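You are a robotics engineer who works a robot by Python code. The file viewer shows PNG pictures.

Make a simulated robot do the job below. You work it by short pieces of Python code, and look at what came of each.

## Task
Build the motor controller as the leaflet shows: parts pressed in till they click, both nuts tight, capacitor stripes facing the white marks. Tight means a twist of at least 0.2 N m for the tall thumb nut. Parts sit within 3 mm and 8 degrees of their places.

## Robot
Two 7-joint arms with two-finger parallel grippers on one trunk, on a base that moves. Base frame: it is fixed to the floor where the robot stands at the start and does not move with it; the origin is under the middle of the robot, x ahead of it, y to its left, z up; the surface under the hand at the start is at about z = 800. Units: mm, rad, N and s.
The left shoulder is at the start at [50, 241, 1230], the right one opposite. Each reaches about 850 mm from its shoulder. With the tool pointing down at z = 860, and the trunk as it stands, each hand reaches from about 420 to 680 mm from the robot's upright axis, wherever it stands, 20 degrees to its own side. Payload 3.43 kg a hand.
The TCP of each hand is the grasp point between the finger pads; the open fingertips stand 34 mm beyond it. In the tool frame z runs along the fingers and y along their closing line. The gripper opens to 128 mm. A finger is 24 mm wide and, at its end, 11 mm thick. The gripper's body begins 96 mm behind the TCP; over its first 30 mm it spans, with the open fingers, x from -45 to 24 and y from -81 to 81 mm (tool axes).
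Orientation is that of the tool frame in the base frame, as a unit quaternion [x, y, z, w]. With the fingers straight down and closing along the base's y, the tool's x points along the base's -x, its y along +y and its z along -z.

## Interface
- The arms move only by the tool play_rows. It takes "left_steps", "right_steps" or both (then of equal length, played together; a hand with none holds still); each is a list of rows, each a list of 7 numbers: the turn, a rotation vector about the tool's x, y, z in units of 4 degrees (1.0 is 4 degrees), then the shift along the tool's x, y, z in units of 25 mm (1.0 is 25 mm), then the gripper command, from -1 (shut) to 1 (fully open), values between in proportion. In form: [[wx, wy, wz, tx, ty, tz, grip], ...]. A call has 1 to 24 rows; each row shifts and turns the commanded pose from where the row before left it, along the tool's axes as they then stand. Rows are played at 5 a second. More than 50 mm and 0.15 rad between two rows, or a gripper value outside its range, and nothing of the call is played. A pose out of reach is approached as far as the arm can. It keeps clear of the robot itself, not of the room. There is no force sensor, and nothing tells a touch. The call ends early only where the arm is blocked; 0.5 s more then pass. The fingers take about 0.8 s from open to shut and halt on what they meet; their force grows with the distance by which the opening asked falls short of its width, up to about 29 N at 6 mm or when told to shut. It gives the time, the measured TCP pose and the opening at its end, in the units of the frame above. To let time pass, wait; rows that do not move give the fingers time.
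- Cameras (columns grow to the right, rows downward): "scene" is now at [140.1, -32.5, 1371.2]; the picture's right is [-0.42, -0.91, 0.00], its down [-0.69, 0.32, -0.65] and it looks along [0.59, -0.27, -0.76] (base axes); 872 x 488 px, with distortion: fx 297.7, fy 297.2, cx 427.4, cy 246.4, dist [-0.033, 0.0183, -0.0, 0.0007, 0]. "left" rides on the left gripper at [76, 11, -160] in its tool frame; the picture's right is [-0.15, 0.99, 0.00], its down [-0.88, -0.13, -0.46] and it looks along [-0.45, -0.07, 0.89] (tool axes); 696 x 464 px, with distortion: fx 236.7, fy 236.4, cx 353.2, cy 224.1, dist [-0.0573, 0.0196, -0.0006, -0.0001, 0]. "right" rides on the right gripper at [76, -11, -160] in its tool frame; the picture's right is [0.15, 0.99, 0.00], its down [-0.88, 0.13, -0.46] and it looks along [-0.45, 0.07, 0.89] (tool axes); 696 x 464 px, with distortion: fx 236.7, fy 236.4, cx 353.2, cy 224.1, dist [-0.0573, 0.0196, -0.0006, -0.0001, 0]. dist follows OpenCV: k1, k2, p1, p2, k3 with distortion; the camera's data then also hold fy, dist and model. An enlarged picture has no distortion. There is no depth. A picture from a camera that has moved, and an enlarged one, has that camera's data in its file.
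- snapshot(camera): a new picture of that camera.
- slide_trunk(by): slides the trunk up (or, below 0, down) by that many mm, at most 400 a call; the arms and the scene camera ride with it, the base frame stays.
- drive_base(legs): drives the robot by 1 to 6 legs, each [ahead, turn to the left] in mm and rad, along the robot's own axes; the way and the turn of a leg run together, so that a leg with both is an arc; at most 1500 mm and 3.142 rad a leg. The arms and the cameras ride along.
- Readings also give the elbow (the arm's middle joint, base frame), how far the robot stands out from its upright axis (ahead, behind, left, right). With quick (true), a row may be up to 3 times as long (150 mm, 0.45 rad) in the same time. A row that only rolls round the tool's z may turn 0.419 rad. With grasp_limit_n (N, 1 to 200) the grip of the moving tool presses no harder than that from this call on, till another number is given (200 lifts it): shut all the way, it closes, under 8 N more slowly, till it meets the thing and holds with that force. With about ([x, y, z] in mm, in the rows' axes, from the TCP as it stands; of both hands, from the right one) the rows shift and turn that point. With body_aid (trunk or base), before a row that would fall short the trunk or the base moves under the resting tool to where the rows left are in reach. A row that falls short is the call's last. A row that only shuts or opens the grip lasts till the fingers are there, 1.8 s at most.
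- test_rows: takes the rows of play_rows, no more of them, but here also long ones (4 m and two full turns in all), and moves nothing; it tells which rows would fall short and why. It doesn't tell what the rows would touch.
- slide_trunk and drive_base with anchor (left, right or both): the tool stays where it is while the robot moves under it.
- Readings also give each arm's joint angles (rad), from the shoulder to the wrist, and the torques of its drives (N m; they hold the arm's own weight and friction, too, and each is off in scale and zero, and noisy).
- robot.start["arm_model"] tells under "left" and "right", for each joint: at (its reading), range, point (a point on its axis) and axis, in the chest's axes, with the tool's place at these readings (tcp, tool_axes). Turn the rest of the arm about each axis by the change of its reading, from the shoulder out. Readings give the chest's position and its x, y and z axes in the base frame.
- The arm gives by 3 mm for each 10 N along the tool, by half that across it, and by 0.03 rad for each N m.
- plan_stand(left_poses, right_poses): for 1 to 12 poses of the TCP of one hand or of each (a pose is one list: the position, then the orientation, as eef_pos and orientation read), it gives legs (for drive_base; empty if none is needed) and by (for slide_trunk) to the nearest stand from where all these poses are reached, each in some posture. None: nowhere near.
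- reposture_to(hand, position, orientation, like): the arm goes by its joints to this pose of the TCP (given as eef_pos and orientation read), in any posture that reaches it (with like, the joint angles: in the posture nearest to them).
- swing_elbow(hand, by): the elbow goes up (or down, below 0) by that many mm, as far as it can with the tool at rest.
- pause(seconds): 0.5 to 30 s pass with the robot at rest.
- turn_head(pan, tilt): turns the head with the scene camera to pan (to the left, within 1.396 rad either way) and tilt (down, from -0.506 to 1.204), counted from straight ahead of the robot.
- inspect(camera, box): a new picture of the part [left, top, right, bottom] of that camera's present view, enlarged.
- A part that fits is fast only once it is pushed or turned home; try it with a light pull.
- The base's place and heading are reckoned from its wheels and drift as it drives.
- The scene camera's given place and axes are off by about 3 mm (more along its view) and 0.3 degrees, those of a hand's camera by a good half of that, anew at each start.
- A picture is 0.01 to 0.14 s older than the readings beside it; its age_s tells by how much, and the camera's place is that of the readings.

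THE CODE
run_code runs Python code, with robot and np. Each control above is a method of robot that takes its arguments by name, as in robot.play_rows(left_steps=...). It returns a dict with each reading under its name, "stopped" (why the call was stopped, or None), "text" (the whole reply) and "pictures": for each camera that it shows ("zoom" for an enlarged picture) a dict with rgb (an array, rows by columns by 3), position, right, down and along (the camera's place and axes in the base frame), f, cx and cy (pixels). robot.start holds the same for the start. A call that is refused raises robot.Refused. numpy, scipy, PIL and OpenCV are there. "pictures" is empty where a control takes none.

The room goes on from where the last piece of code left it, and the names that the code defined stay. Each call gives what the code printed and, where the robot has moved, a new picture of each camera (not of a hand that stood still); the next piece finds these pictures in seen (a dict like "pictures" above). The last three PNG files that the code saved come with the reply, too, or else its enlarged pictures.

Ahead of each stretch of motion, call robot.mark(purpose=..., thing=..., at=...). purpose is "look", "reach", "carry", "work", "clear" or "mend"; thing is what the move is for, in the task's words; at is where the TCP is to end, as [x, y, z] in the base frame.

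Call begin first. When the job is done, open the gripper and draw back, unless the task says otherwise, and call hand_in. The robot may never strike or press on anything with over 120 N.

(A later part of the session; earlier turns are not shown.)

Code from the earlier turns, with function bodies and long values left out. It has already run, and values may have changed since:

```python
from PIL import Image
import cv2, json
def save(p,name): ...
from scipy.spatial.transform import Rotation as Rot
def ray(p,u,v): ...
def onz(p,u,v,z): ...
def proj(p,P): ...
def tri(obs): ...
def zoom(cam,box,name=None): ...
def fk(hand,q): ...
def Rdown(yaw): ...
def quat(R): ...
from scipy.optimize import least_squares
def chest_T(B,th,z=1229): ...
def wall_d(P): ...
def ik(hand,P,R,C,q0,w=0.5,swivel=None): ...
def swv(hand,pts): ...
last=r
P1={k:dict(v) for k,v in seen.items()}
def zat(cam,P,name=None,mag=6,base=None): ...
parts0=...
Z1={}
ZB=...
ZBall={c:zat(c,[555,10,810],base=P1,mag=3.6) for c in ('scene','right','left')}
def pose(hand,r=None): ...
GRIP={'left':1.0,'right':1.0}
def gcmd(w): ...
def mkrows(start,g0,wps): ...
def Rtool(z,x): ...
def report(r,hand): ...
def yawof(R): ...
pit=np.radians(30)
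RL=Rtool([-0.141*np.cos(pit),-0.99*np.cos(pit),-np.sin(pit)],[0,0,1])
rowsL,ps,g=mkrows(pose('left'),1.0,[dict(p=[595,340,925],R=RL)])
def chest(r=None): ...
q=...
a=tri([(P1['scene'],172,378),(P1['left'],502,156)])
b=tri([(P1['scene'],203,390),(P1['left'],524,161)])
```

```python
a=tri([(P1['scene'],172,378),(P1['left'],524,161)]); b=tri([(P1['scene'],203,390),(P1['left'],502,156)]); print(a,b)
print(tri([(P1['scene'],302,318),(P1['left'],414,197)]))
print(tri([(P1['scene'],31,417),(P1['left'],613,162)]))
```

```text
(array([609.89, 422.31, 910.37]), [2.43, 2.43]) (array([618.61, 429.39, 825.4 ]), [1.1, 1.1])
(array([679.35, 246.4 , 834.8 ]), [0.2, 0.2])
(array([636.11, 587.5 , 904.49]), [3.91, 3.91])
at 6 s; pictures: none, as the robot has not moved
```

```python
CMD={}
def play(hand,wps,start=None,quiet=False,**kw):
    global last
    st=start or pose(hand)
    rows,ps,g=mkrows(st,GRIP[hand],wps)
    k=0
    while k<len(rows):
        n=len(rows)-k
        n=n if n<=24 else (24 if n>=30 else n-6)
        r=getattr(robot,'play_rows')(**{hand+'_steps':rows[k:k+n]},**kw); last=r; k+=n
        GRIP[hand]=rows[k-1][6]
        if r['stopped']: print('STOPPED',r['stopped'],r['text']); break
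    CMD[hand]=ps[k-1]
    if not quiet:
        report(r,hand); p,R=pose(hand); print('   err',p-CMD[hand][0],np.degrees(Rot.from_matrix(R@CMD[hand][1].T).as_rotvec()))
    return r
robot.mark(purpose='clear',thing='leaflet and board',at=[580,325,955])
r=play('left',[dict(p=[580,325,955],R=RL)])
print(r['text'], r['pictures'].keys())
```

```text
left t 9.2 p [580.5 325.9 955.7] yaw 82.01 z-axis [-0.12 -0.86 -0.5 ] w 127.8 stopped None
   q [1.107, 1.155, -1.48, 1.766, 2.442, -1.002, 1.553] tq [8.7, 3.46, 6.36, 0.9, 1.08, 0.09, -0.04] elbow [369.1, 686.2, 1161.3] wall 1193
   err [0.5 0.9 0.7] [0.15 0.05 0.11]
time_s: 9.2
left_eef_pos: [580.5, 325.9, 955.7]
left_orientation: [-0.569, 0.654, -0.327, -0.377]
left_grip_width: 127.8
left_joint angles: [1.107, 1.155, -1.48, 1.766, 2.442, -1.002, 1.553]
left_joint torques: [8.7, 3.46, 6.36, 0.9, 1.08, 0.09, -0.04]
left_elbow: [369.1, 686.2, 1161.3]
right_eef_pos: [583.4, -197.2, 1115.1]
right_orientation: [-0.001, 1.0, 0.001, 0.0]
right_grip_width: 127.9
right_joint angles: [-0.213, 2.512, 0.045, 1.909, 2.433, -1.121, 0.258]
right_joint torques: [6.98, 7.26, 3.75, -4.33, -0.04, 0.02, 0.0]
right_elbow: [310.9, -256.2, 1468.6]
left joints allow a turn about the tool's z of: [4.712, -1.571]
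trunk travel left (down, up): [-401.0, 0.0]
robot x, y, heading: [190.9, 164.9, 0.001]
stands out: [486.0, 280.0, 579.0, 491.0]
chest position: [188.7, 165.1, 1226.2]
chest axes: [[1.0, 0.0016, -0.0001], [-0.0016, 1.0, 0.0002], [0.0001, -0.0002, 1.0]]
head pan, tilt: [-0.435, 0.866] dict_keys([])
at 9 s; pictures: scene, left
```

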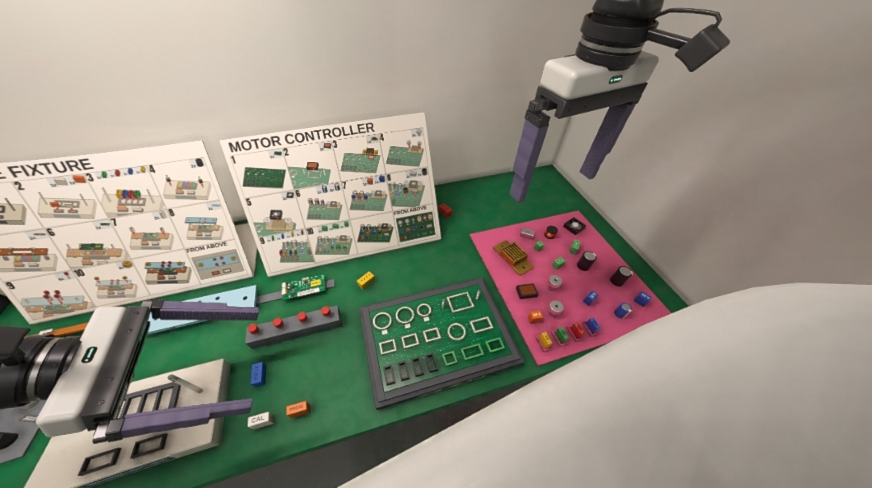

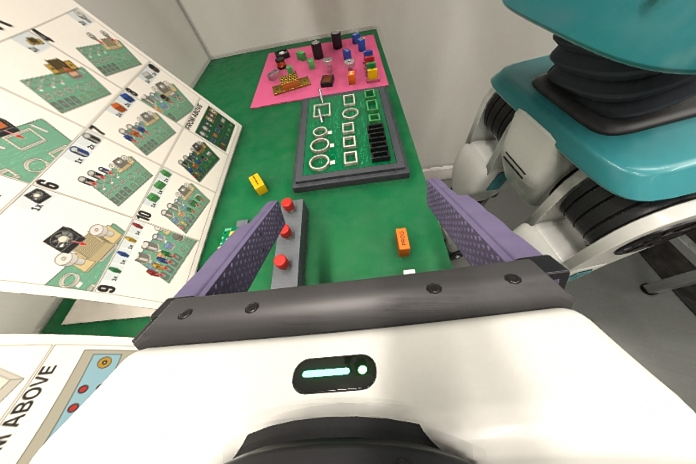

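```python
P2={k:dict(v) for k,v in seen.items()}
l1=zoom('scene',[222,125,345,205],'a.png')
l2=zoom('scene',[325,110,440,190],'b.png')
l3=zoom('scene',[240,185,350,275],'c.png')
```

```text
at 9 s; pictures: a.png, b.png, c.png
```

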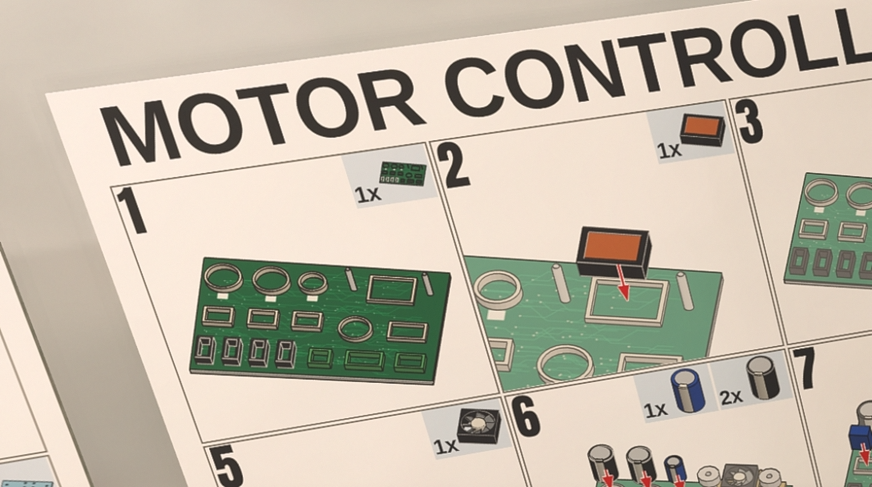

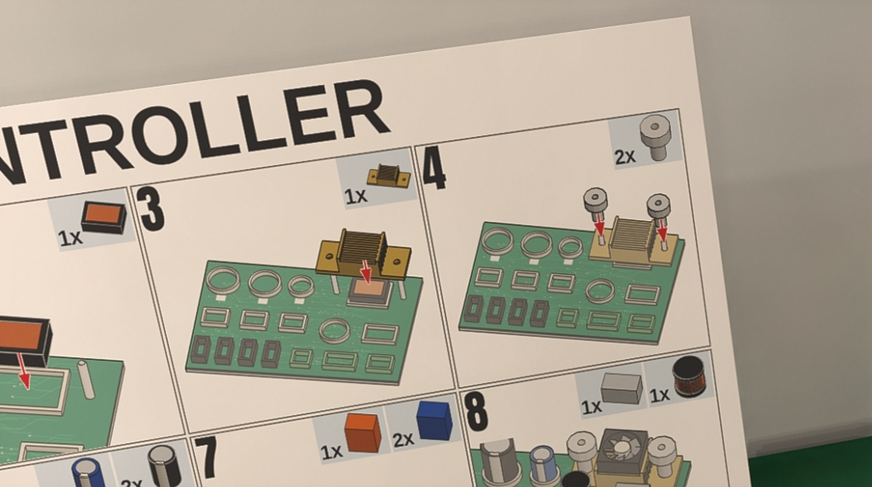

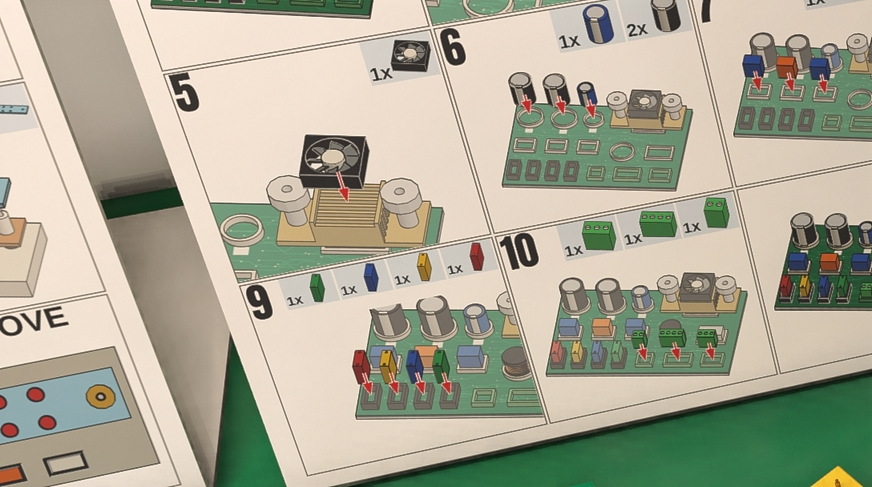

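```python
l4=zoom('scene',[340,165,440,215],'a.png')
l5=zoom('scene',[345,202,445,250],'b.png')
l6=zoom('scene',[255,220,360,275],'c.png')
```

```text
at 9 s; pictures: a.png, b.png, c.png
```

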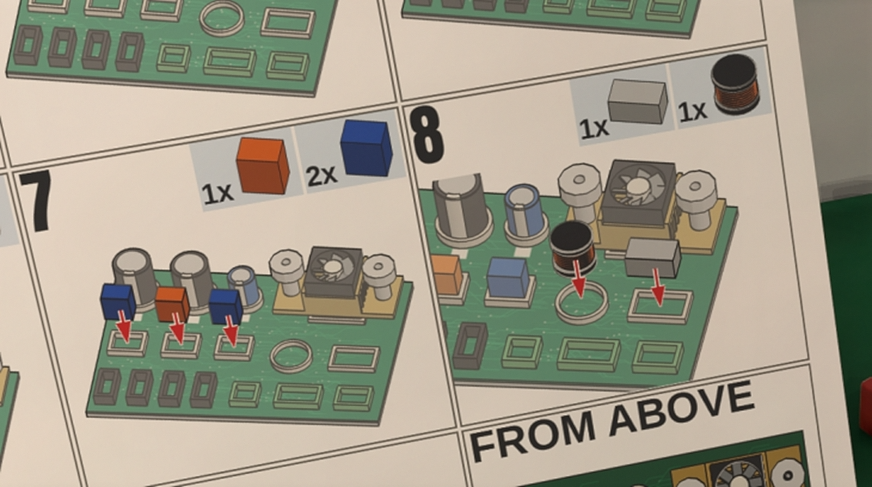

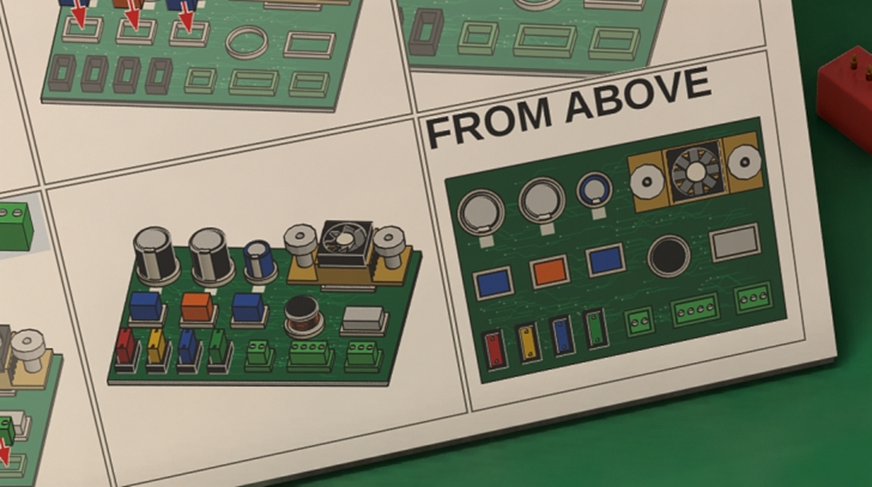

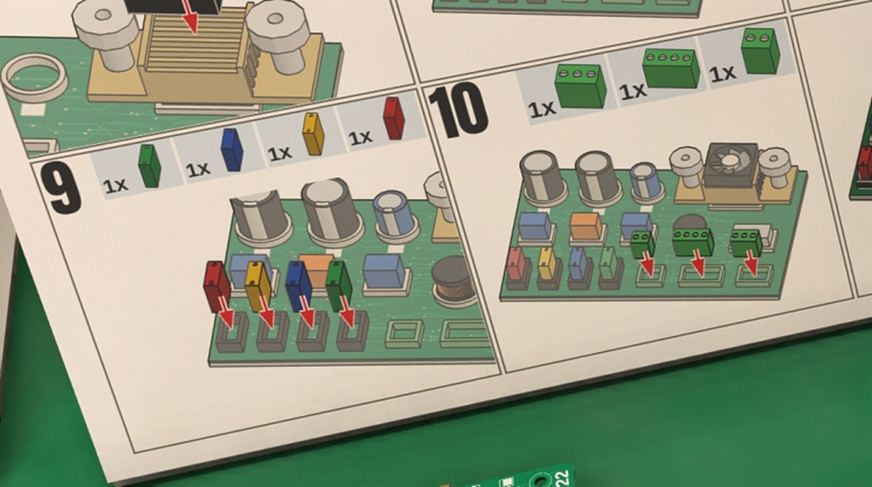

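```python
ZL2=dict(b1=zat('left',[590,-62,815],'a.png',base=P2),b2=zat('left',[530,80,812],'b.png',base=P2,mag=5),m=zat('left',[560,-260,815],'c.png',base=P2,mag=5))
for n,P in parts0.items(): Z1[n]['left2']=zat('left',P,base=P2)
ZB['left2']=[zat('left',P,base=P2) for P in ([500,-50,810],[590,-65,815],[510,20,810],[600,10,810],[520,95,810],[610,80,810])]
```

```text
at 9 s; pictures: a.png, b.png, c.png
```

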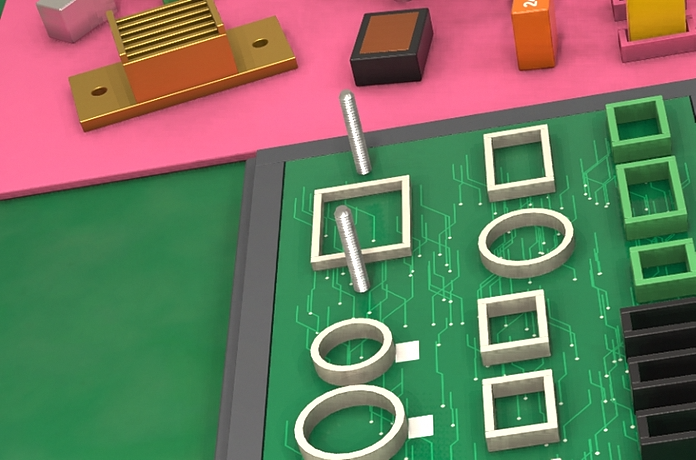

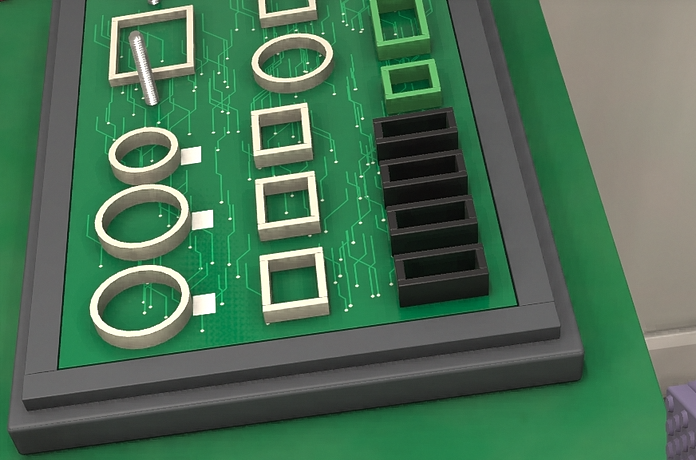

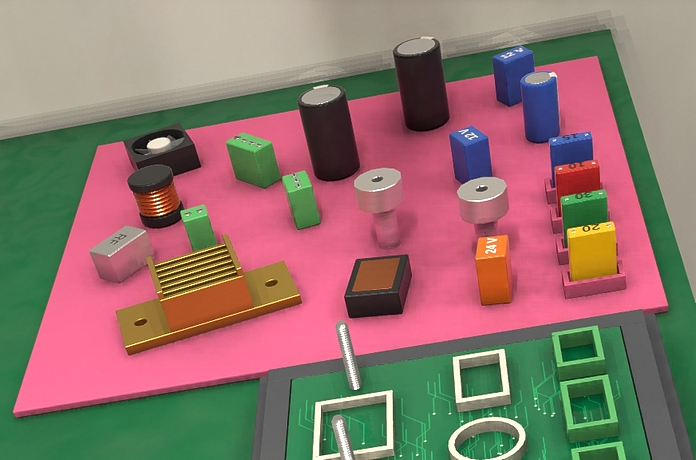

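```python
def axes2(phi):
    a=np.radians(phi); return np.array([np.cos(a),np.sin(a),0]),np.array([-np.sin(a),np.cos(a),0])
def ortho(pics,c,phi,hu,hv,z,res):
    """plan view: up=+u, left=+v ; res px/mm"""
    if isinstance(pics,dict): pics=[pics]
    U,V=axes2(phi); H=int(2*hu*res); W=int(2*hv*res)
    uu=hu-(np.arange(H)+.5)/res; vv=hv-(np.arange(W)+.5)/res
    P=np.array([c[0],c[1],z])+uu[:,None,None]*U+vv[None,:,None]*V
    out=np.zeros((H,W,3),np.uint8); best=np.full((H,W),-1.)
    for p in pics:
        uv=proj(p,P.reshape(-1,3)).reshape(H,W,2).astype(np.float32)
        h,w=p['rgb'].shape[:2]
        m=np.minimum(np.minimum(uv[...,0],w-1-uv[...,0]),np.minimum(uv[...,1],h-1-uv[...,1]))
        im=cv2.remap(np.ascontiguousarray(p['rgb']),uv[...,0],uv[...,1],cv2.INTER_CUBIC)
        k=(m>best)&(m>=0); out[k]=im[k]; best[k]=m[k]
    return out
def grid(im,hu,hv,res,step=10):
    im=im.copy(); ov=im.copy()
    for t in np.arange(-int(hu//step)*step,hu+.01,step):
        y=int(round((hu-t)*res-.5)); cv2.line(ov,(0,y),(im.shape[1],y),(255,255,0),1)
    for t in np.arange(-int(hv//step)*step,hv+.01,step):
        x=int(round((hv-t)*res-.5)); cv2.line(ov,(x,0),(x,im.shape[0]),(255,255,0),1)
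    im=cv2.addWeighted(im,.75,ov,.25,0)
    for t in np.arange(-int(hu//step)*step,hu+.01,step): cv2.putText(im,'%g'%t,(1,int((hu-t)*res)-2),0,.35,(255,255,0),1)
    for t in np.arange(-int(hv//step)*step,hv+.01,step): cv2.putText(im,'%g'%t,(int((hv-t)*res)+1,10),0,.35,(255,255,0),1)
    return im
def sv(im,name): Image.fromarray(im).save(name)
print(tri([(ZBall['left'],111,70),(ZL2['b1'],690,96)]))
print('near-left',tri([(ZBall['left'],565,71),(ZL2['b2'],517,305)]))
print('far-left',tri([(ZBall['left'],564,363),(ZL2['b2'],58,369)]))
print('far-right',tri([(ZBall['left'],175,362),(ZL2['b1'],285,162)]))
BC=[555,10]; PHI=-8.3
for c,nm in (('left','a.png'),('right','b.png'),('scene','c.png')):
    sv(grid(ortho(ZB[c],BC,PHI,95,135,816,4),95,135,4),nm)
```

```text
(array([451.01, -92.61, 819.33]), [1.48, 1.48])
near-left (array([486.54, 145.17, 820.08]), [0.81, 0.81])
far-left (array([645.14, 121.61, 820.12]), [1.47, 1.47])
far-right (array([ 609.97, -116.53,  819.2 ]), [1.84, 1.84])
at 9 s; pictures: a.png, b.png, c.png
```

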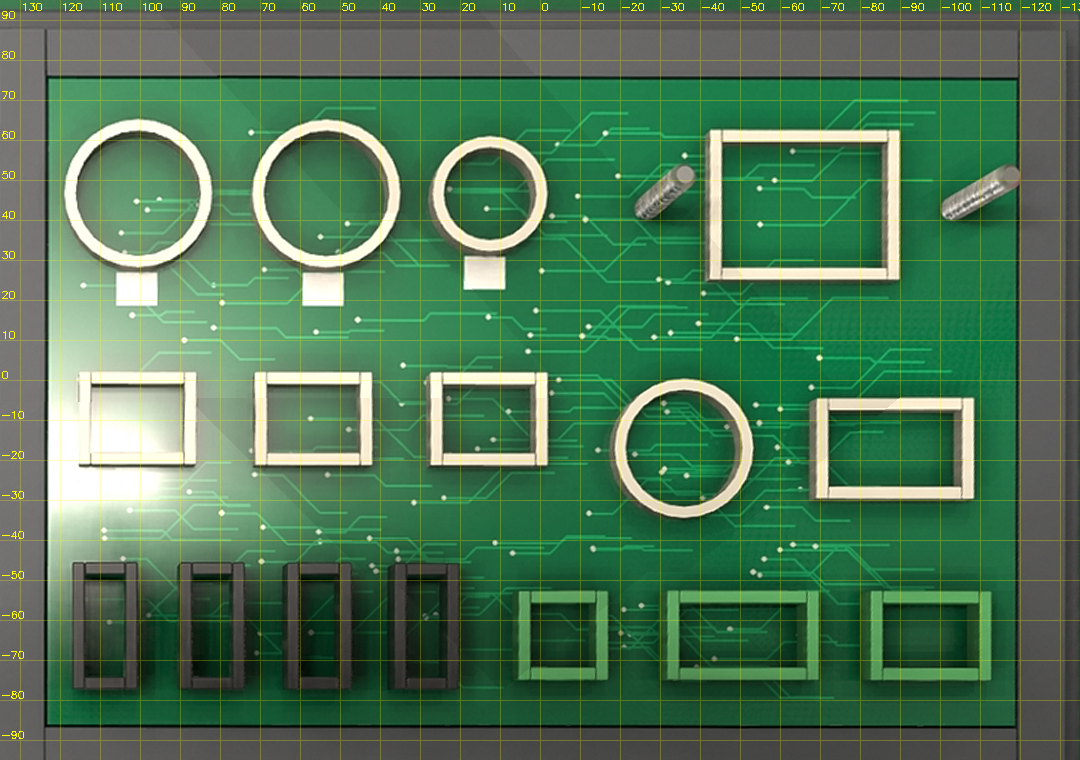

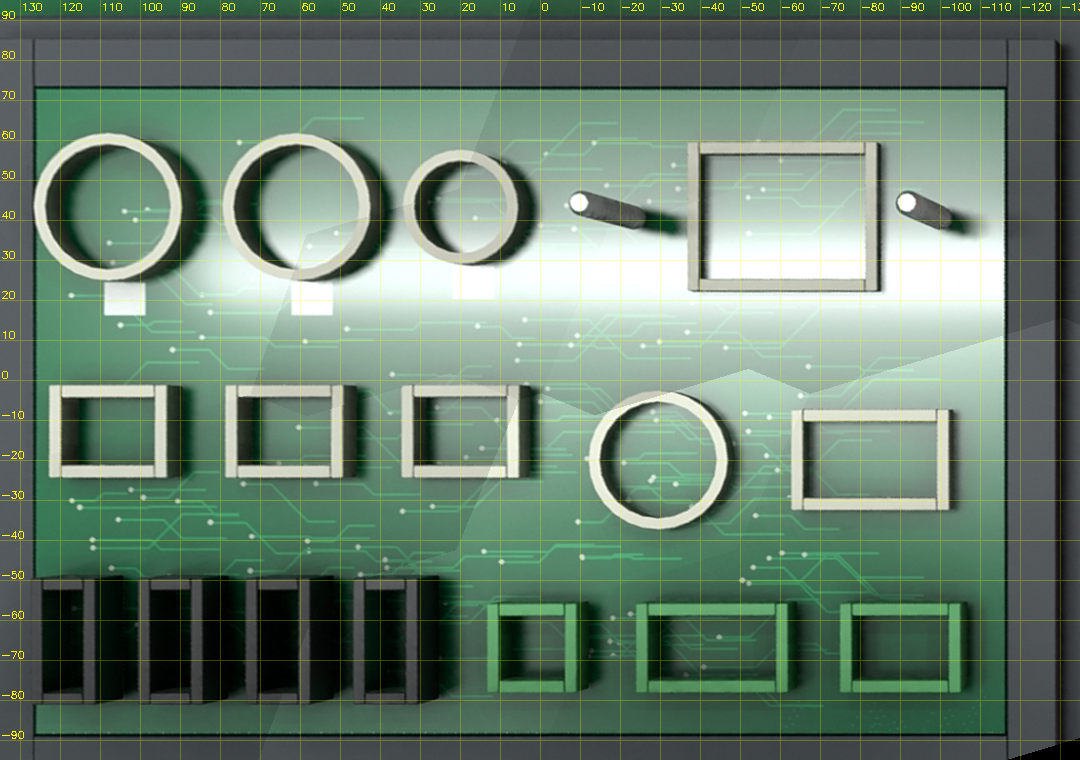

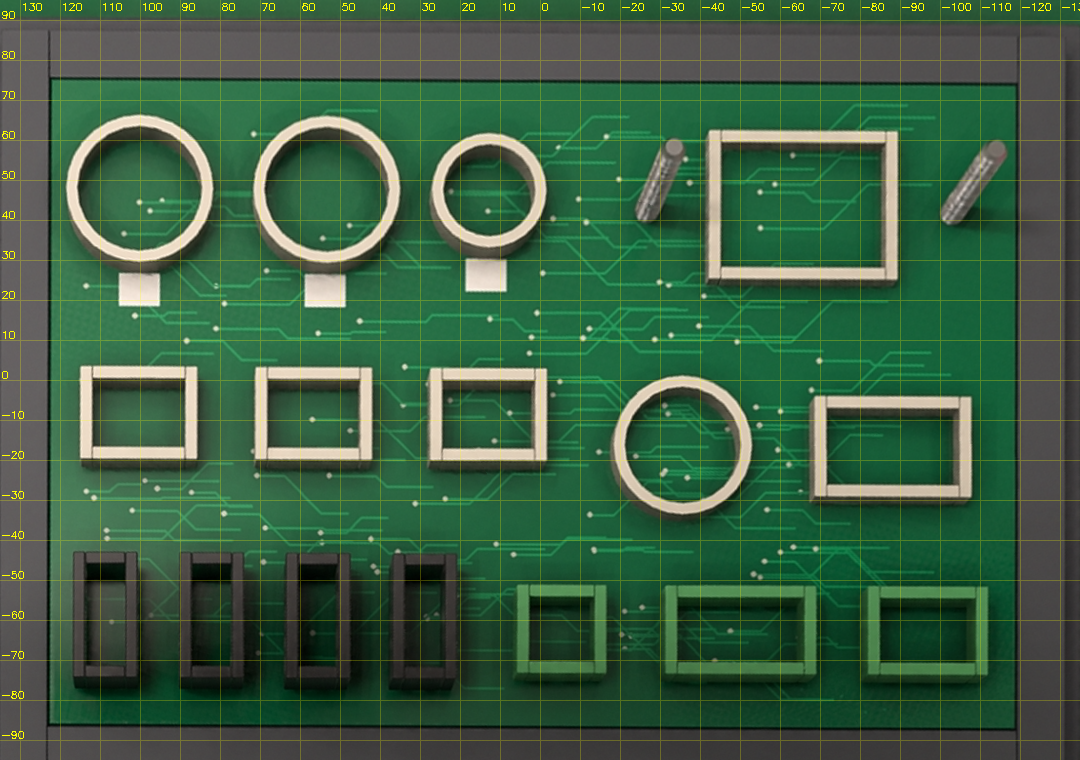

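```python
def find_dots(p,c,phi,z,hu=80,hv=120,res=8):
    im=ortho(p,c,phi,hu,hv,z,res).astype(np.float32)
    g=im[...,0]  # red channel: dots are pale on green
    valid=(im.sum(2)>0).astype(np.uint8); valid=cv2.erode(valid,np.ones((41,41),np.uint8))
    gs=cv2.GaussianBlur(g,(0,0),0.35*res)
    # ring maximum
    rr=int(1.6*res); k=np.zeros((2*rr+1,2*rr+1),np.uint8); cv2.circle(k,(rr,rr),rr,1,2)
    ring=cv2.dilate(cv2.GaussianBlur(g,(0,0),0.15*res),k)
    sc=gs-ring
    mx=(gs==cv2.dilate(gs,np.ones((9,9),np.uint8)))&(sc>22)&(valid>0)
    U,V=axes2(phi); out=[]
    for y,x in zip(*np.nonzero(mx)):
        r=int(1.2*res)
        if y<r or x<r or y+r>=g.shape[0] or x+r>=g.shape[1]: continue
        w=g[y-r:y+r+1,x-r:x+r+1]; th=0.5*(w.max()+ring[y,x]); w=np.clip(w-th,0,None)
        w=np.minimum(w,0.6*w.max())
        if w.sum()==0: continue
        yy,xx=np.mgrid[y-r:y+r+1,x-r:x+r+1]; cy=(w*yy).sum()/w.sum(); cx=(w*xx).sum()/w.sum()
        u=hu-(cy+.5)/res; v=hv-(cx+.5)/res
        P=np.array([c[0],c[1],z])+u*U+v*V
        d=P-np.array(p['position']); M=np.array([p['right'],p['down'],p['along']],float)
        cc=d@np.linalg.inv(M)
        out.append([u,v,cc[0]/cc[2],cc[1]/cc[2]])
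    return np.array(out).reshape(-1,4)
def merge(D,t=0.6):
    out=[]; used=np.zeros(len(D),bool)
    for i in range(len(D)):
        if used[i]: continue
        k=(np.linalg.norm(D[:,:2]-D[i,:2],axis=1)<t)&~used; used|=k; out.append(D[k].mean(0))
    return np.array(out)
BC=np.array([548.0,14.5]); BZ=819.5
DOT={}
for c in ZB:
    D=np.concatenate([find_dots(p,BC,PHI,BZ) for p in ZB[c]]); DOT[c]=merge(D); print(c,len(D),len(DOT[c]))
im=ortho(ZB['left'],BC,PHI,85,125,BZ,4)
for c,col in zip(DOT,[(255,0,0),(0,0,255),(255,255,0),(255,0,255)]):
    for u,v,_,_ in DOT[c]: cv2.circle(im,(int((125-v)*4),int((85-u)*4)),2,col,-1)
sv(im,'a.png'); print(list(DOT))
```

```text
scene 449 103
right 275 84
left 368 100
left2 404 84
['scene', 'right', 'left', 'left2']
at 9 s; pictures: a.png
```

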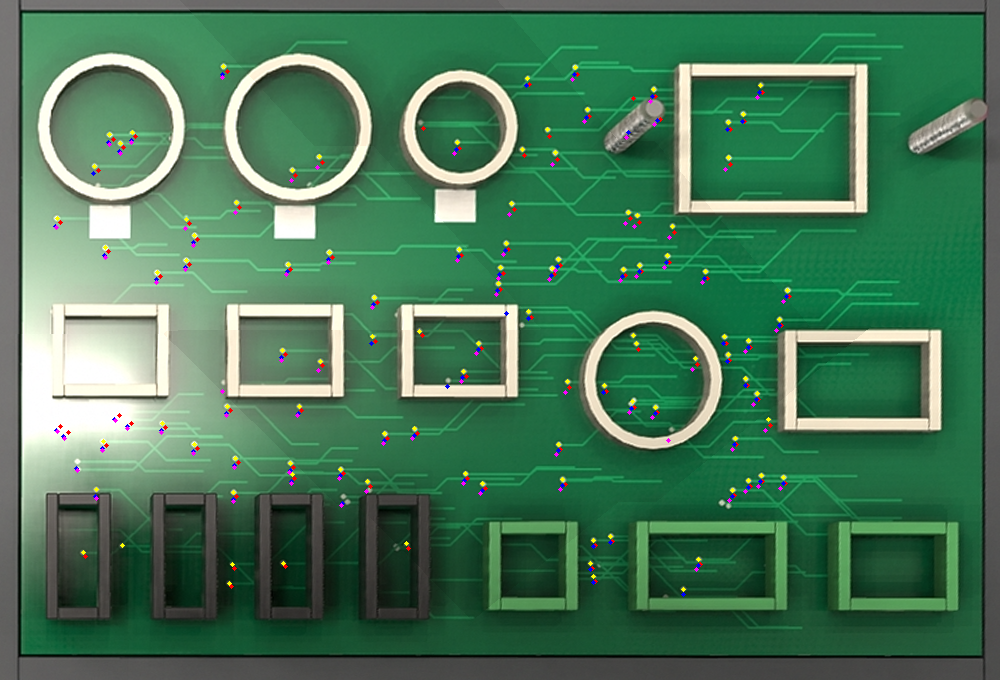

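```python
def camM(p):
    M=np.array([p['right'],p['down'],p['along']],float).T
    U_,_,Vt=np.linalg.svd(M); return U_@Vt
def withpose(p,pos,M):
    q=dict(p); q['position']=np.array(pos); q['right'],q['down'],q['along']=M.T; return q
def corr(p,x):
    return np.array(p['position'])+x[:3], Rot.from_rotvec(x[3:6]).as_matrix()@camM(p)
UB,VB=axes2(PHI); OB=np.array([BC[0],BC[1],BZ])
def B2W(uvw):
    uvw=np.array(uvw,float)
    if uvw.shape[-1]==2: uvw=np.concatenate([uvw,np.zeros(uvw.shape[:-1]+(1,))],-1)
    return OB+uvw[...,0:1]*UB+uvw[...,1:2]*VB+uvw[...,2:3]*np.array([0,0,1.])
def match(ref,D,rad=4,tol=0.7):
    dd=(D[:,None,:2]-ref[None,:,:2]).reshape(-1,2); dd=dd[np.linalg.norm(dd,axis=1)<rad]
    if len(dd)==0: return []
    cnt=(np.linalg.norm(dd[:,None]-dd[None],axis=2)<0.5).sum(1); sh=dd[cnt.argmax()]
    out=[]
    for i,d in enumerate(D):
        e=np.linalg.norm(ref[:,:2]+sh-d[:2],axis=1)
        if e.min()<tol: out.append((i,e.argmin()))
    return out
ref=DOT['scene'][:,:2].copy(); views=list(DOT)
M_={c:match(ref,DOT[c]) for c in views}
cnt=np.zeros(len(ref),int)
for c in views:
    for i,j in M_[c]: cnt[j]+=1
sig={'scene':(3,0.0052),'right':(1.8,0.003),'left':(1.8,0.003),'left2':(1.8,0.003)}
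def res(x):
    out=[]; P=B2W(x[24:].reshape(-1,2))
    for k,c in enumerate(views):
        pos,M=corr(ZB[c][0],x[6*k:6*k+6]); I,J=np.array(M_[c]).T
        cc=(P[J]-pos)@M
        out.append(((cc[:,:2]/cc[:,2:]-DOT[c][I,2:])*1500/0.3).ravel())
        out.append(x[6*k:6*k+3]/sig[c][0]); out.append(x[6*k+3:6*k+6]/sig[c][1])
    return np.concatenate(out)
s=least_squares(res,np.concatenate([np.zeros(24),ref.ravel()]),loss='soft_l1',x_scale='jac')
print('rms px',np.sqrt(np.mean(s.fun**2))*0.3,[len(M_[c]) for c in views])
XC={c:s.x[6*k:6*k+6] for k,c in enumerate(views)}
for c in views: print(c,XC[c][:3],np.degrees(XC[c][3:]))
DOTS=s.x[24:].reshape(-1,2)[cnt>=2]; print(len(DOTS))
def fix(p,c):
    pos,M=corr(p,XC[c]); return withpose(p,pos,M)
ZBf={c:[fix(p,c) for p in ZB[c]] for c in views}
sv(grid(ortho(ZBf['left'],BC,PHI,85,125,BZ+6,4.5),85,125,4.5),'a.png')
```

```text
rms px 0.04735176307190184 [103, 77, 96, 78]
scene [-0.23  2.35 -0.13] [-0.33 -0.03  0.08]
right [-0.26  0.44  1.56] [-0.27 -0.07 -0.11]
left [ 0.39 -0.63 -0.46] [-0.06  0.14 -0.02]
left2 [-0.05 -0.52 -0.01] [-0.09 -0.12  0.16]
101
at 9 s; pictures: a.png
```

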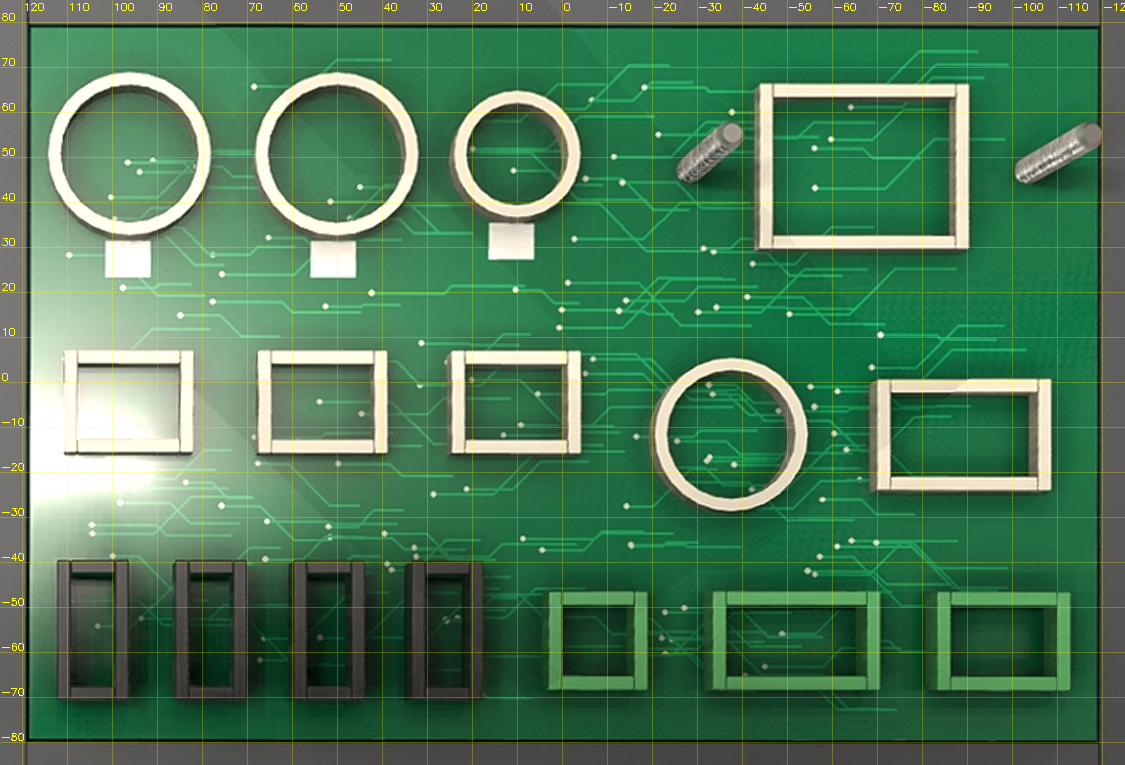

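```python
from scipy.ndimage import map_coordinates
def seg(a,b,n=10,m=0.12):
    a=np.array(a,float); b=np.array(b,float); t=np.linspace(m,1-m,n)[:,None]
    return a+(b-a)*t, np.tile((b-a)/np.linalg.norm(b-a),(n,1))
def cat(L): return np.concatenate([a for a,b in L]),np.concatenate([b for a,b in L])
def rect(c,phi,a,b,z,n=10,sides=(0,1,2,3),m=0.12):
    """a: size along u(phi), b: size along v(phi)"""
    U,V=axes2(phi); c=np.array([c[0],c[1],z]); K=[c+sa*a/2*U+sb*b/2*V for sa,sb in((1,1),(1,-1),(-1,-1),(-1,1))]
    return cat([seg(K[i],K[(i+1)%4],n,m) for i in sides])   # 0 far(+u), 1 right(-v), 2 near, 3 left
def circ(c,d,z,n=40,a0=0,a1=360):
    t=np.radians(np.linspace(a0,a1,n,endpoint=False))
    return np.stack([c[0]+d/2*np.cos(t),c[1]+d/2*np.sin(t),np.full(n,z)],1),np.stack([-np.sin(t),np.cos(t),0*t],1)
_sm={}
def smooth(p):
    k=id(p['rgb'])
    if k not in _sm:
        if len(_sm)>60: _sm.clear()
        _sm[k]=(p['rgb'],cv2.GaussianBlur(np.sqrt(p['rgb'].astype(np.float32)+4)*16,(0,0),0.9))
    return _sm[k][1]
def edges(p,P,T,k,thr=2.5):
    uv=np.atleast_2d(proj(p,P)); t=np.atleast_2d(proj(p,P+T*0.2))-uv; t/=np.linalg.norm(t,axis=1)[:,None]+1e-12
    n=np.stack([-t[:,1],t[:,0]],1); im=smooth(p); h,w=im.shape[:2]
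    s=np.arange(-k-1,k+1.01,0.5)
    prof=0
    for o in (-2,0,2):
        X=uv[:,None,:]+s[None,:,None]*n[:,None,:]+o*t[:,None,:]
        prof=prof+cv2.remap(im,X[...,0].astype(np.float32),X[...,1].astype(np.float32),cv2.INTER_LINEAR,borderMode=cv2.BORDER_REPLICATE)/3
    g=np.linalg.norm(prof[:,2:]-prof[:,:-2],axis=2); s=s[1:-1]
    pk=np.zeros_like(g,bool); pk[:,1:-1]=(g[:,1:-1]>=g[:,:-2])&(g[:,1:-1]>g[:,2:])
    sc=np.sqrt(g)*pk*np.exp(-0.5*(s/(0.8*k))**2)[None]
    i=np.clip(sc.argmax(1),1,len(s)-2); r=np.arange(len(i))
    a,b,c=g[r,i-1],g[r,i],g[r,i+1]; d=s[i]+0.5*np.clip(0.5*(a-c)/(a-2*b+c-1e-9),-1,1)
    ok=(b>thr)&(sc[r,i]>0)&(uv[:,0]>k+2)&(uv[:,0]<w-k-3)&(uv[:,1]>k+2)&(uv[:,1]<h-k-3)
    return uv+d[:,None]*n,n,ok
def fit(model,x0,pics,ks=(10,6,3,2),prior=None,fs=0.4):
    """model(x,p)->(P,T); prior: sigmas about x0 (0 = fixed)"""
    x0=np.array(x0,float); x=x0.copy(); pr=np.array(prior if prior is not None else [10]*len(x0),float); fr=pr>0
    for k in ks:
        E=[edges(p,*model(x,p),k) for p in pics]
        def f(y):
            xx=x.copy(); xx[fr]=y
            o=[(((np.atleast_2d(proj(p,model(xx,p)[0]))-e)*n).sum(1))[ok] for p,(e,n,ok) in zip(pics,E)]
            return np.concatenate(o+[0.3*(y-x0[fr])/pr[fr]])
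        s=least_squares(f,x[fr],loss='cauchy',f_scale=max(fs,k/5),x_scale='jac'); x[fr]=s.x
    r=s.fun[:-fr.sum()]
    return x,dict(n=len(r),med=round(float(np.median(np.abs(r))),2),inl=round(float((np.abs(r)<0.7).mean()),2))
def overlay(p,PT,col=(255,0,0),crop=None,size=460,im=None):
    uv=np.atleast_2d(proj(p,PT[0] if isinstance(PT,tuple) else PT)); img=p['rgb']
    lo=uv.min(0); hi=uv.max(0); c=(lo+hi)/2; r=crop or max(hi-lo)/2*1.35+8; sc=size/(2*r)
    A=np.array([[sc,0,size/2-c[0]*sc],[0,sc,size/2-c[1]*sc]])
    o=cv2.warpAffine(np.ascontiguousarray(img),A,(size,size),flags=cv2.INTER_CUBIC)
    for u,v in uv@A[:,:2].T+A[:,2]: cv2.circle(o,(int(round(u*16)),int(round(v*16))),20,col,-1,cv2.LINE_AA,4)
    return o
def sheet(ims,nc):
    h,w=ims[0].shape[:2]; ims=ims+[np.zeros_like(ims[0])]*(-len(ims)%nc)
    return np.concatenate([np.concatenate(ims[i:i+nc],1) for i in range(0,len(ims),nc)],0)
def bestpic(pics,P):
    return min(pics,key=lambda p:np.abs((proj(p,P)-np.array(p['rgb'].shape[1::-1])/2)/np.array(p['rgb'].shape[1::-1])).max())
sock0=dict(chip=('r',48,-67,31,41,4),capA=('c',50.5,96,30,7),capB=('c',50.5,50,30,7),capS=('c',50.5,10,22,7),rel1=('r',-4.5,96,17,23,6),rel2=('r',-4.5,53,17,23,6),rel3=('r',-4.5,10,17,23,6),ind=('c',-11.5,-37.5,28,6),rf=('r',-11.5,-89,19,33,6),
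 f1=('r',-55,104,25,10,13),f2=('r',-55,78,25,10,13),f3=('r',-55,52,25,10,13),f4=('r',-55,27,25,10,13),t2=('r',-57.5,-8,16,16,7),t4=('r',-57.5,-52,16,31,7),t3=('r',-57.5,-98,16,23.5,7))
def m_sr(x,p):
    c=B2W(x[:2]); return cat([rect(c,PHI+x[6],x[2],x[3],BZ+x[4]),rect(c,PHI+x[6],x[2]+2*x[5],x[3]+2*x[5],BZ+x[4])])
def m_sc(x,p):
    c=B2W(x[:2]); return cat([circ(c,x[2],BZ+x[3]),circ(c,x[2]+2*x[4],BZ+x[3])])
SOCK={}; ims=[]
for n,s0 in sock0.items():
    pics=[bestpic(ZBf[c],B2W(s0[1:3])) for c in views]
    if s0[0]=='r': x,i=fit(m_sr,list(s0[1:])+[3,0],pics,ks=(5,4,3,2,2)); m=m_sr
    else: x,i=fit(m_sc,list(s0[1:])+[3],pics,ks=(5,4,3,2,2)); m=m_sc
    SOCK[n]=x; print(n,x,i); ims.append(overlay(pics[3],m(x,None),size=280))
sv(sheet(ims,4),'a.png')
```

```text
chip [ 48.61 -67.94  30.89  40.88   3.8    2.93  -0.07] {'n': 318, 'med': 0.11, 'inl': 0.96}
capA [50.86 96.15 30.43  6.06  2.8 ] {'n': 320, 'med': 0.08, 'inl': 1.0}
capB [50.79 50.11 30.44  6.03  2.79] {'n': 320, 'med': 0.07, 'inl': 1.0}
capS [50.74 10.02 22.47  6.    2.78] {'n': 320, 'med': 0.1, 'inl': 0.99}
rel1 [-4.11 96.33 16.82 22.85  5.83  2.96 -0.02] {'n': 319, 'med': 0.15, 'inl': 0.97}
rel2 [-4.23 53.27 16.85 22.88  5.83  2.95 -0.05] {'n': 320, 'med': 0.15, 'inl': 1.0}
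rel3 [-4.31 10.21 16.88 22.9   5.81  2.93 -0.06] {'n': 320, 'med': 0.12, 'inl': 0.99}
ind [-11.39 -37.88  28.44   5.01   2.79] {'n': 320, 'med': 0.09, 'inl': 1.0}
rf [-11.45 -89.84  18.9   32.89   4.85   2.93  -0.08] {'n': 320, 'med': 0.15, 'inl': 0.98}
f1 [-55.18 104.53  25.12   9.98   9.81   2.88   0.2 ] {'n': 312, 'med': 0.33, 'inl': 0.74}
f2 [-55.07  78.53  24.9    9.96  12.38   2.76   0.24] {'n': 239, 'med': 0.34, 'inl': 0.74}
f3 [-55.14  52.58  24.93   9.91  12.22   2.79   0.03] {'n': 234, 'med': 0.34, 'inl': 0.74}
f4 [-55.25  26.64  24.97   9.98  12.1    2.7    0.14] {'n': 246, 'med': 0.3, 'inl': 0.8}
t2 [-57.4   -7.73  15.9   16.11   6.8    2.88   0.04] {'n': 320, 'med': 0.13, 'inl': 0.98}
t4 [-57.42 -51.74  15.91  31.32   6.85   2.9   -0.01] {'n': 320, 'med': 0.15, 'inl': 1.0}
t3 [-57.51 -97.76  15.88  23.68   6.84   2.92  -0.05] {'n': 320, 'med': 0.17, 'inl': 1.0}
at 9 s; pictures: a.png
```

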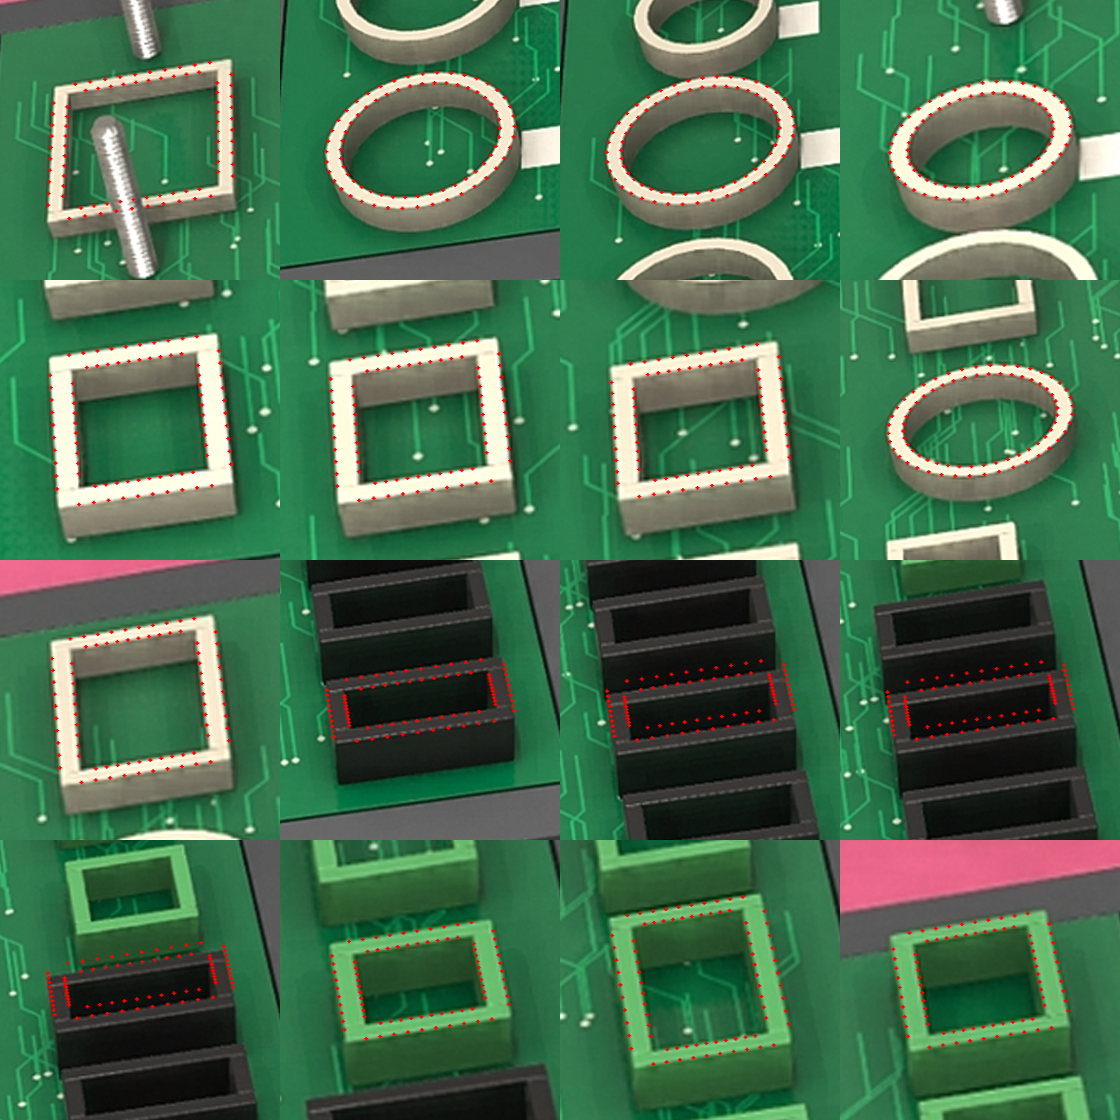

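```python
for n in ('f1','f2','f3','f4'):
    s0=list(SOCK[n]); s0[4]=9.9; s0[6]=-0.05
    pics=[bestpic(ZBf[c],B2W(s0[:2])) for c in views]
    x,i=fit(m_sr,s0,pics,ks=(3,2,2)); SOCK[n]=x; print(n,x,i)
def boxm(c,R,dims,cam,n=10,m=0.15,skip=None):
    """c: centre of the bottom face, R: axes as columns"""
    a,b,h=dims; c=np.array(c,float)+R[:,2]*h/2; hd=np.array([a,b,h])/2; L=[]
    for ax in range(3):
        o=[i for i in range(3) if i!=ax]
        for s1 in (1,-1):
            for s2 in (1,-1):
                mid=c+s1*hd[o[0]]*R[:,o[0]]+s2*hd[o[1]]*R[:,o[1]]
                vis=[(cam-mid)@R[:,o[0]]*s1>0,(cam-mid)@R[:,o[1]]*s2>0]
                L.append((seg(mid-hd[ax]*R[:,ax],mid+hd[ax]*R[:,ax],n,m),any(vis),all(vis)))
    return L
def Rz(d): return Rot.from_euler('z',d,degrees=True).as_matrix()
def mk_box(x0):
    vis={}
    def m(x,p):
        L=boxm([x[0],x[1],x[2]],Rz(x[3]),x[4:7],np.array(p['position']))
        k=id(p)
        if k not in vis: vis[k]=[l[1] for l in L]
        return cat([l[0] for l,v in zip(L,vis[k]) if v])
    return m
def m_cyl(x,p):
    c=x[:2]; z0,d,h=x[2:5]; cam=np.array(p['position']); a=np.degrees(np.arctan2(cam[1]-c[1],cam[0]-c[0]))
    D=np.hypot(cam[1]-c[1],cam[0]-c[0]); t=np.degrees(np.arccos(min(1,d/2/D))); L=[circ(c,d,z0+h,36),circ(c,d,z0,14,a-t*.85,a+t*.85)]
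    for s in (1,-1):
        e=np.array(c)+d/2*np.array([np.cos(np.radians(a+s*t)),np.sin(np.radians(a+s*t))]); L.append(seg([*e,z0],[*e,z0+h],8))
    return cat(L)
Z1f={n:{c:fix(p,c) for c,p in d.items()} for n,d in Z1.items()}
MC=np.array([565,-320])
im=ortho([Z1f[n]['right'] for n in Z1f],MC,0,165,175,820,3.2); sv(grid(im,165,175,3.2,20),'a.png')
print(tri([(fix(zat('left',[415,-133,801],base=P2),'left2'),348,230)]+[(Z1f['f20']['right'],348,230)]))
```

```text
f1 [-55.18 104.53  25.12   9.98   9.81   2.88   0.18] {'n': 312, 'med': 0.33, 'inl': 0.74}
f2 [-55.21  78.37  25.04   9.98   9.97   2.8    0.02] {'n': 320, 'med': 0.27, 'inl': 0.76}
f3 [-55.31  52.34  24.96  10.03   9.96   2.76   0.11] {'n': 318, 'med': 0.21, 'inl': 0.85}
f4 [-55.36  26.3   25.04  10.06   9.95   2.71   0.11] {'n': 318, 'med': 0.18, 'inl': 0.86}
(array([ 424.45, -165.49,  785.59]), [17.21, 17.21])
at 9 s; pictures: a.png
```

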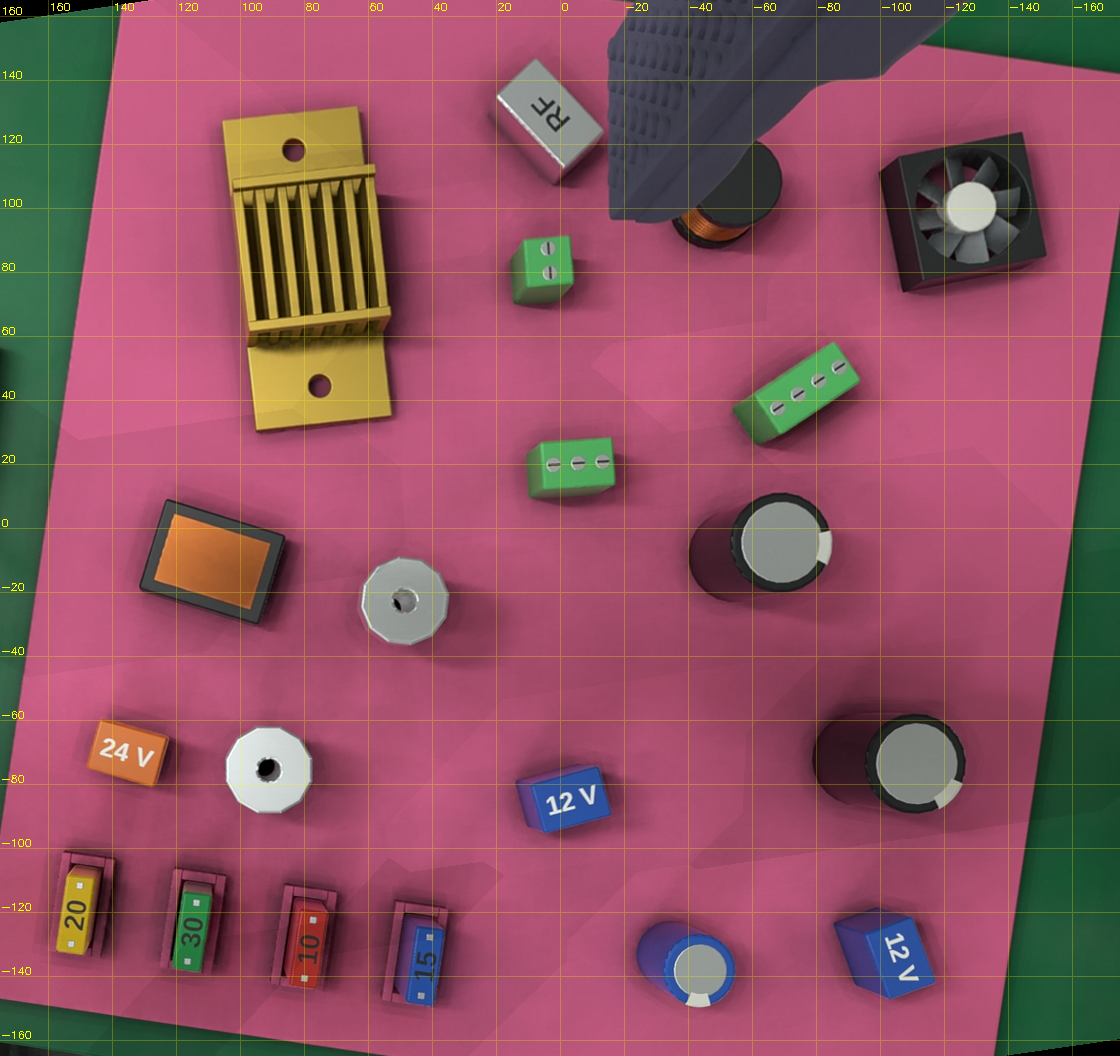

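```python
camR=np.array(Z1f['chip']['right']['position'])
def top(px,py,z):
    P=np.array([MC[0]+165-py/3.2,MC[1]+175-px/3.2,820]); return (camR+(P-camR)*(camR[2]-z)/(camR[2]-820))[:2]
MZ=802
box0=dict(chip=((212,560),-16.5,30,40,12),r24=((128,753),-15,16,22,24),r12a=((572,800),16.8,16,22,24),r12b=((902,960),-72.5,16,22,24),rf=((550,113),-46.3,18,32,14),
 t2=((548,261),-86.3,15,15.2,20),t3=((578,463),3.5,15,22.8,20),t4=((809,388),34,15,30.4,20),fan=((972,207),11,40,40,12),
 f20=((76,914),-8.3,24,9,28),f30=((192,931),-8.3,24,9,28),f10=((309,950),-8.3,24,9,28),f15=((425,966),-8.3,24,9,28))
PART={}; ims=[]
for n,(px,ph,a,b,h) in box0.items():
    x0=[*top(*px,MZ+h),MZ,ph,a,b,h]; pics=list(Z1f[n].values()); m=mk_box(x0)
    x,i=fit(m,x0,pics,ks=(10,7,4,3,2),prior=[3,3,1,3,.5,.5,3]); PART[n]=x; print(n,x,i)
    ims.append(overlay(pics[3],m(x,pics[3]),size=250)); ims.append(overlay(pics[0],m(x,pics[0]),size=250))
sv(sheet(ims,6),'a.png'); ims=[]
for n,(px,d,h) in dict(capA=((782,541),29.5,42),capB=((916,763),29.5,42),capS=((700,970),21.5,31),ind=((737,184),27.5,23)).items():
    x0=[*top(*px,MZ+h),MZ,d,h]; pics=list(Z1f[n].values())
    x,i=fit(m_cyl,x0,pics,ks=(10,7,4,3,2),prior=[3,3,1,.5,3]); PART[n]=x; print(n,x,i)
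    ims.append(overlay(pics[3],m_cyl(x,pics[3]),size=300)); ims.append(overlay(pics[0],m_cyl(x,pics[0]),size=300))
sv(sheet(ims,4),'b.png')
```

```text
chip [ 555.01 -211.08  802.88  -16.95   29.59   39.28   11.19] {'n': 339, 'med': 0.3, 'inl': 0.78}
r24 [ 494.9  -185.22  802.49  -15.22   15.61   21.53   23.05] {'n': 351, 'med': 0.34, 'inl': 0.75}
r12a [ 480.49 -322.07  802.71   14.32   15.78   21.73   22.94] {'n': 354, 'med': 0.41, 'inl': 0.68}
r12b [ 431.63 -423.64  802.62  -70.59   15.47   21.59   22.98] {'n': 347, 'med': 0.5, 'inl': 0.64}
rf [ 695.4  -317.35  801.91  -46.8    17.64   31.61   15.85] {'n': 339, 'med': 0.36, 'inl': 0.77}
t2 [ 647.45 -315.88  802.2   -84.57   14.46   14.89   20.41] {'n': 358, 'med': 0.33, 'inl': 0.85}
t3 [ 584.72 -324.89  802.42    4.39   14.66   22.36   20.2 ] {'n': 356, 'med': 0.29, 'inl': 0.77}
t4 [ 608.1  -396.27  802.58   33.33   14.88   30.16   20.13] {'n': 357, 'med': 0.41, 'inl': 0.78}
fan [ 666.97 -451.22  802.39   11.5    39.83   39.98   13.28] {'n': 330, 'med': 0.17, 'inl': 0.83}
f20 [ 445.61 -169.55  800.24   -8.56   23.93    8.66   29.51] {'n': 305, 'med': 0.35, 'inl': 0.79}
f30 [ 440.43 -205.06  803.26   -8.31   23.65    8.98   26.57] {'n': 314, 'med': 0.45, 'inl': 0.67}
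f10 [ 435.13 -240.71  802.3    -7.97   23.61    8.52   27.37] {'n': 311, 'med': 0.51, 'inl': 0.65}
f15 [ 429.91 -276.38  803.82   -7.46   23.65    8.61   25.86] {'n': 326, 'med': 0.44, 'inl': 0.65}
capA [ 558.05 -380.32  803.06   29.36   39.17] {'n': 259, 'med': 0.45, 'inl': 0.61}
capB [ 492.26 -420.49  802.87   29.09   39.45] {'n': 252, 'med': 0.53, 'inl': 0.6}
capS [ 428.82 -359.66  803.25   21.79   28.17] {'n': 253, 'med': 0.46, 'inl': 0.69}
ind [ 671.26 -373.43  802.74   27.55   22.84] {'n': 227, 'med': 0.36, 'inl': 0.72}
at 9 s; pictures: a.png, b.png
```

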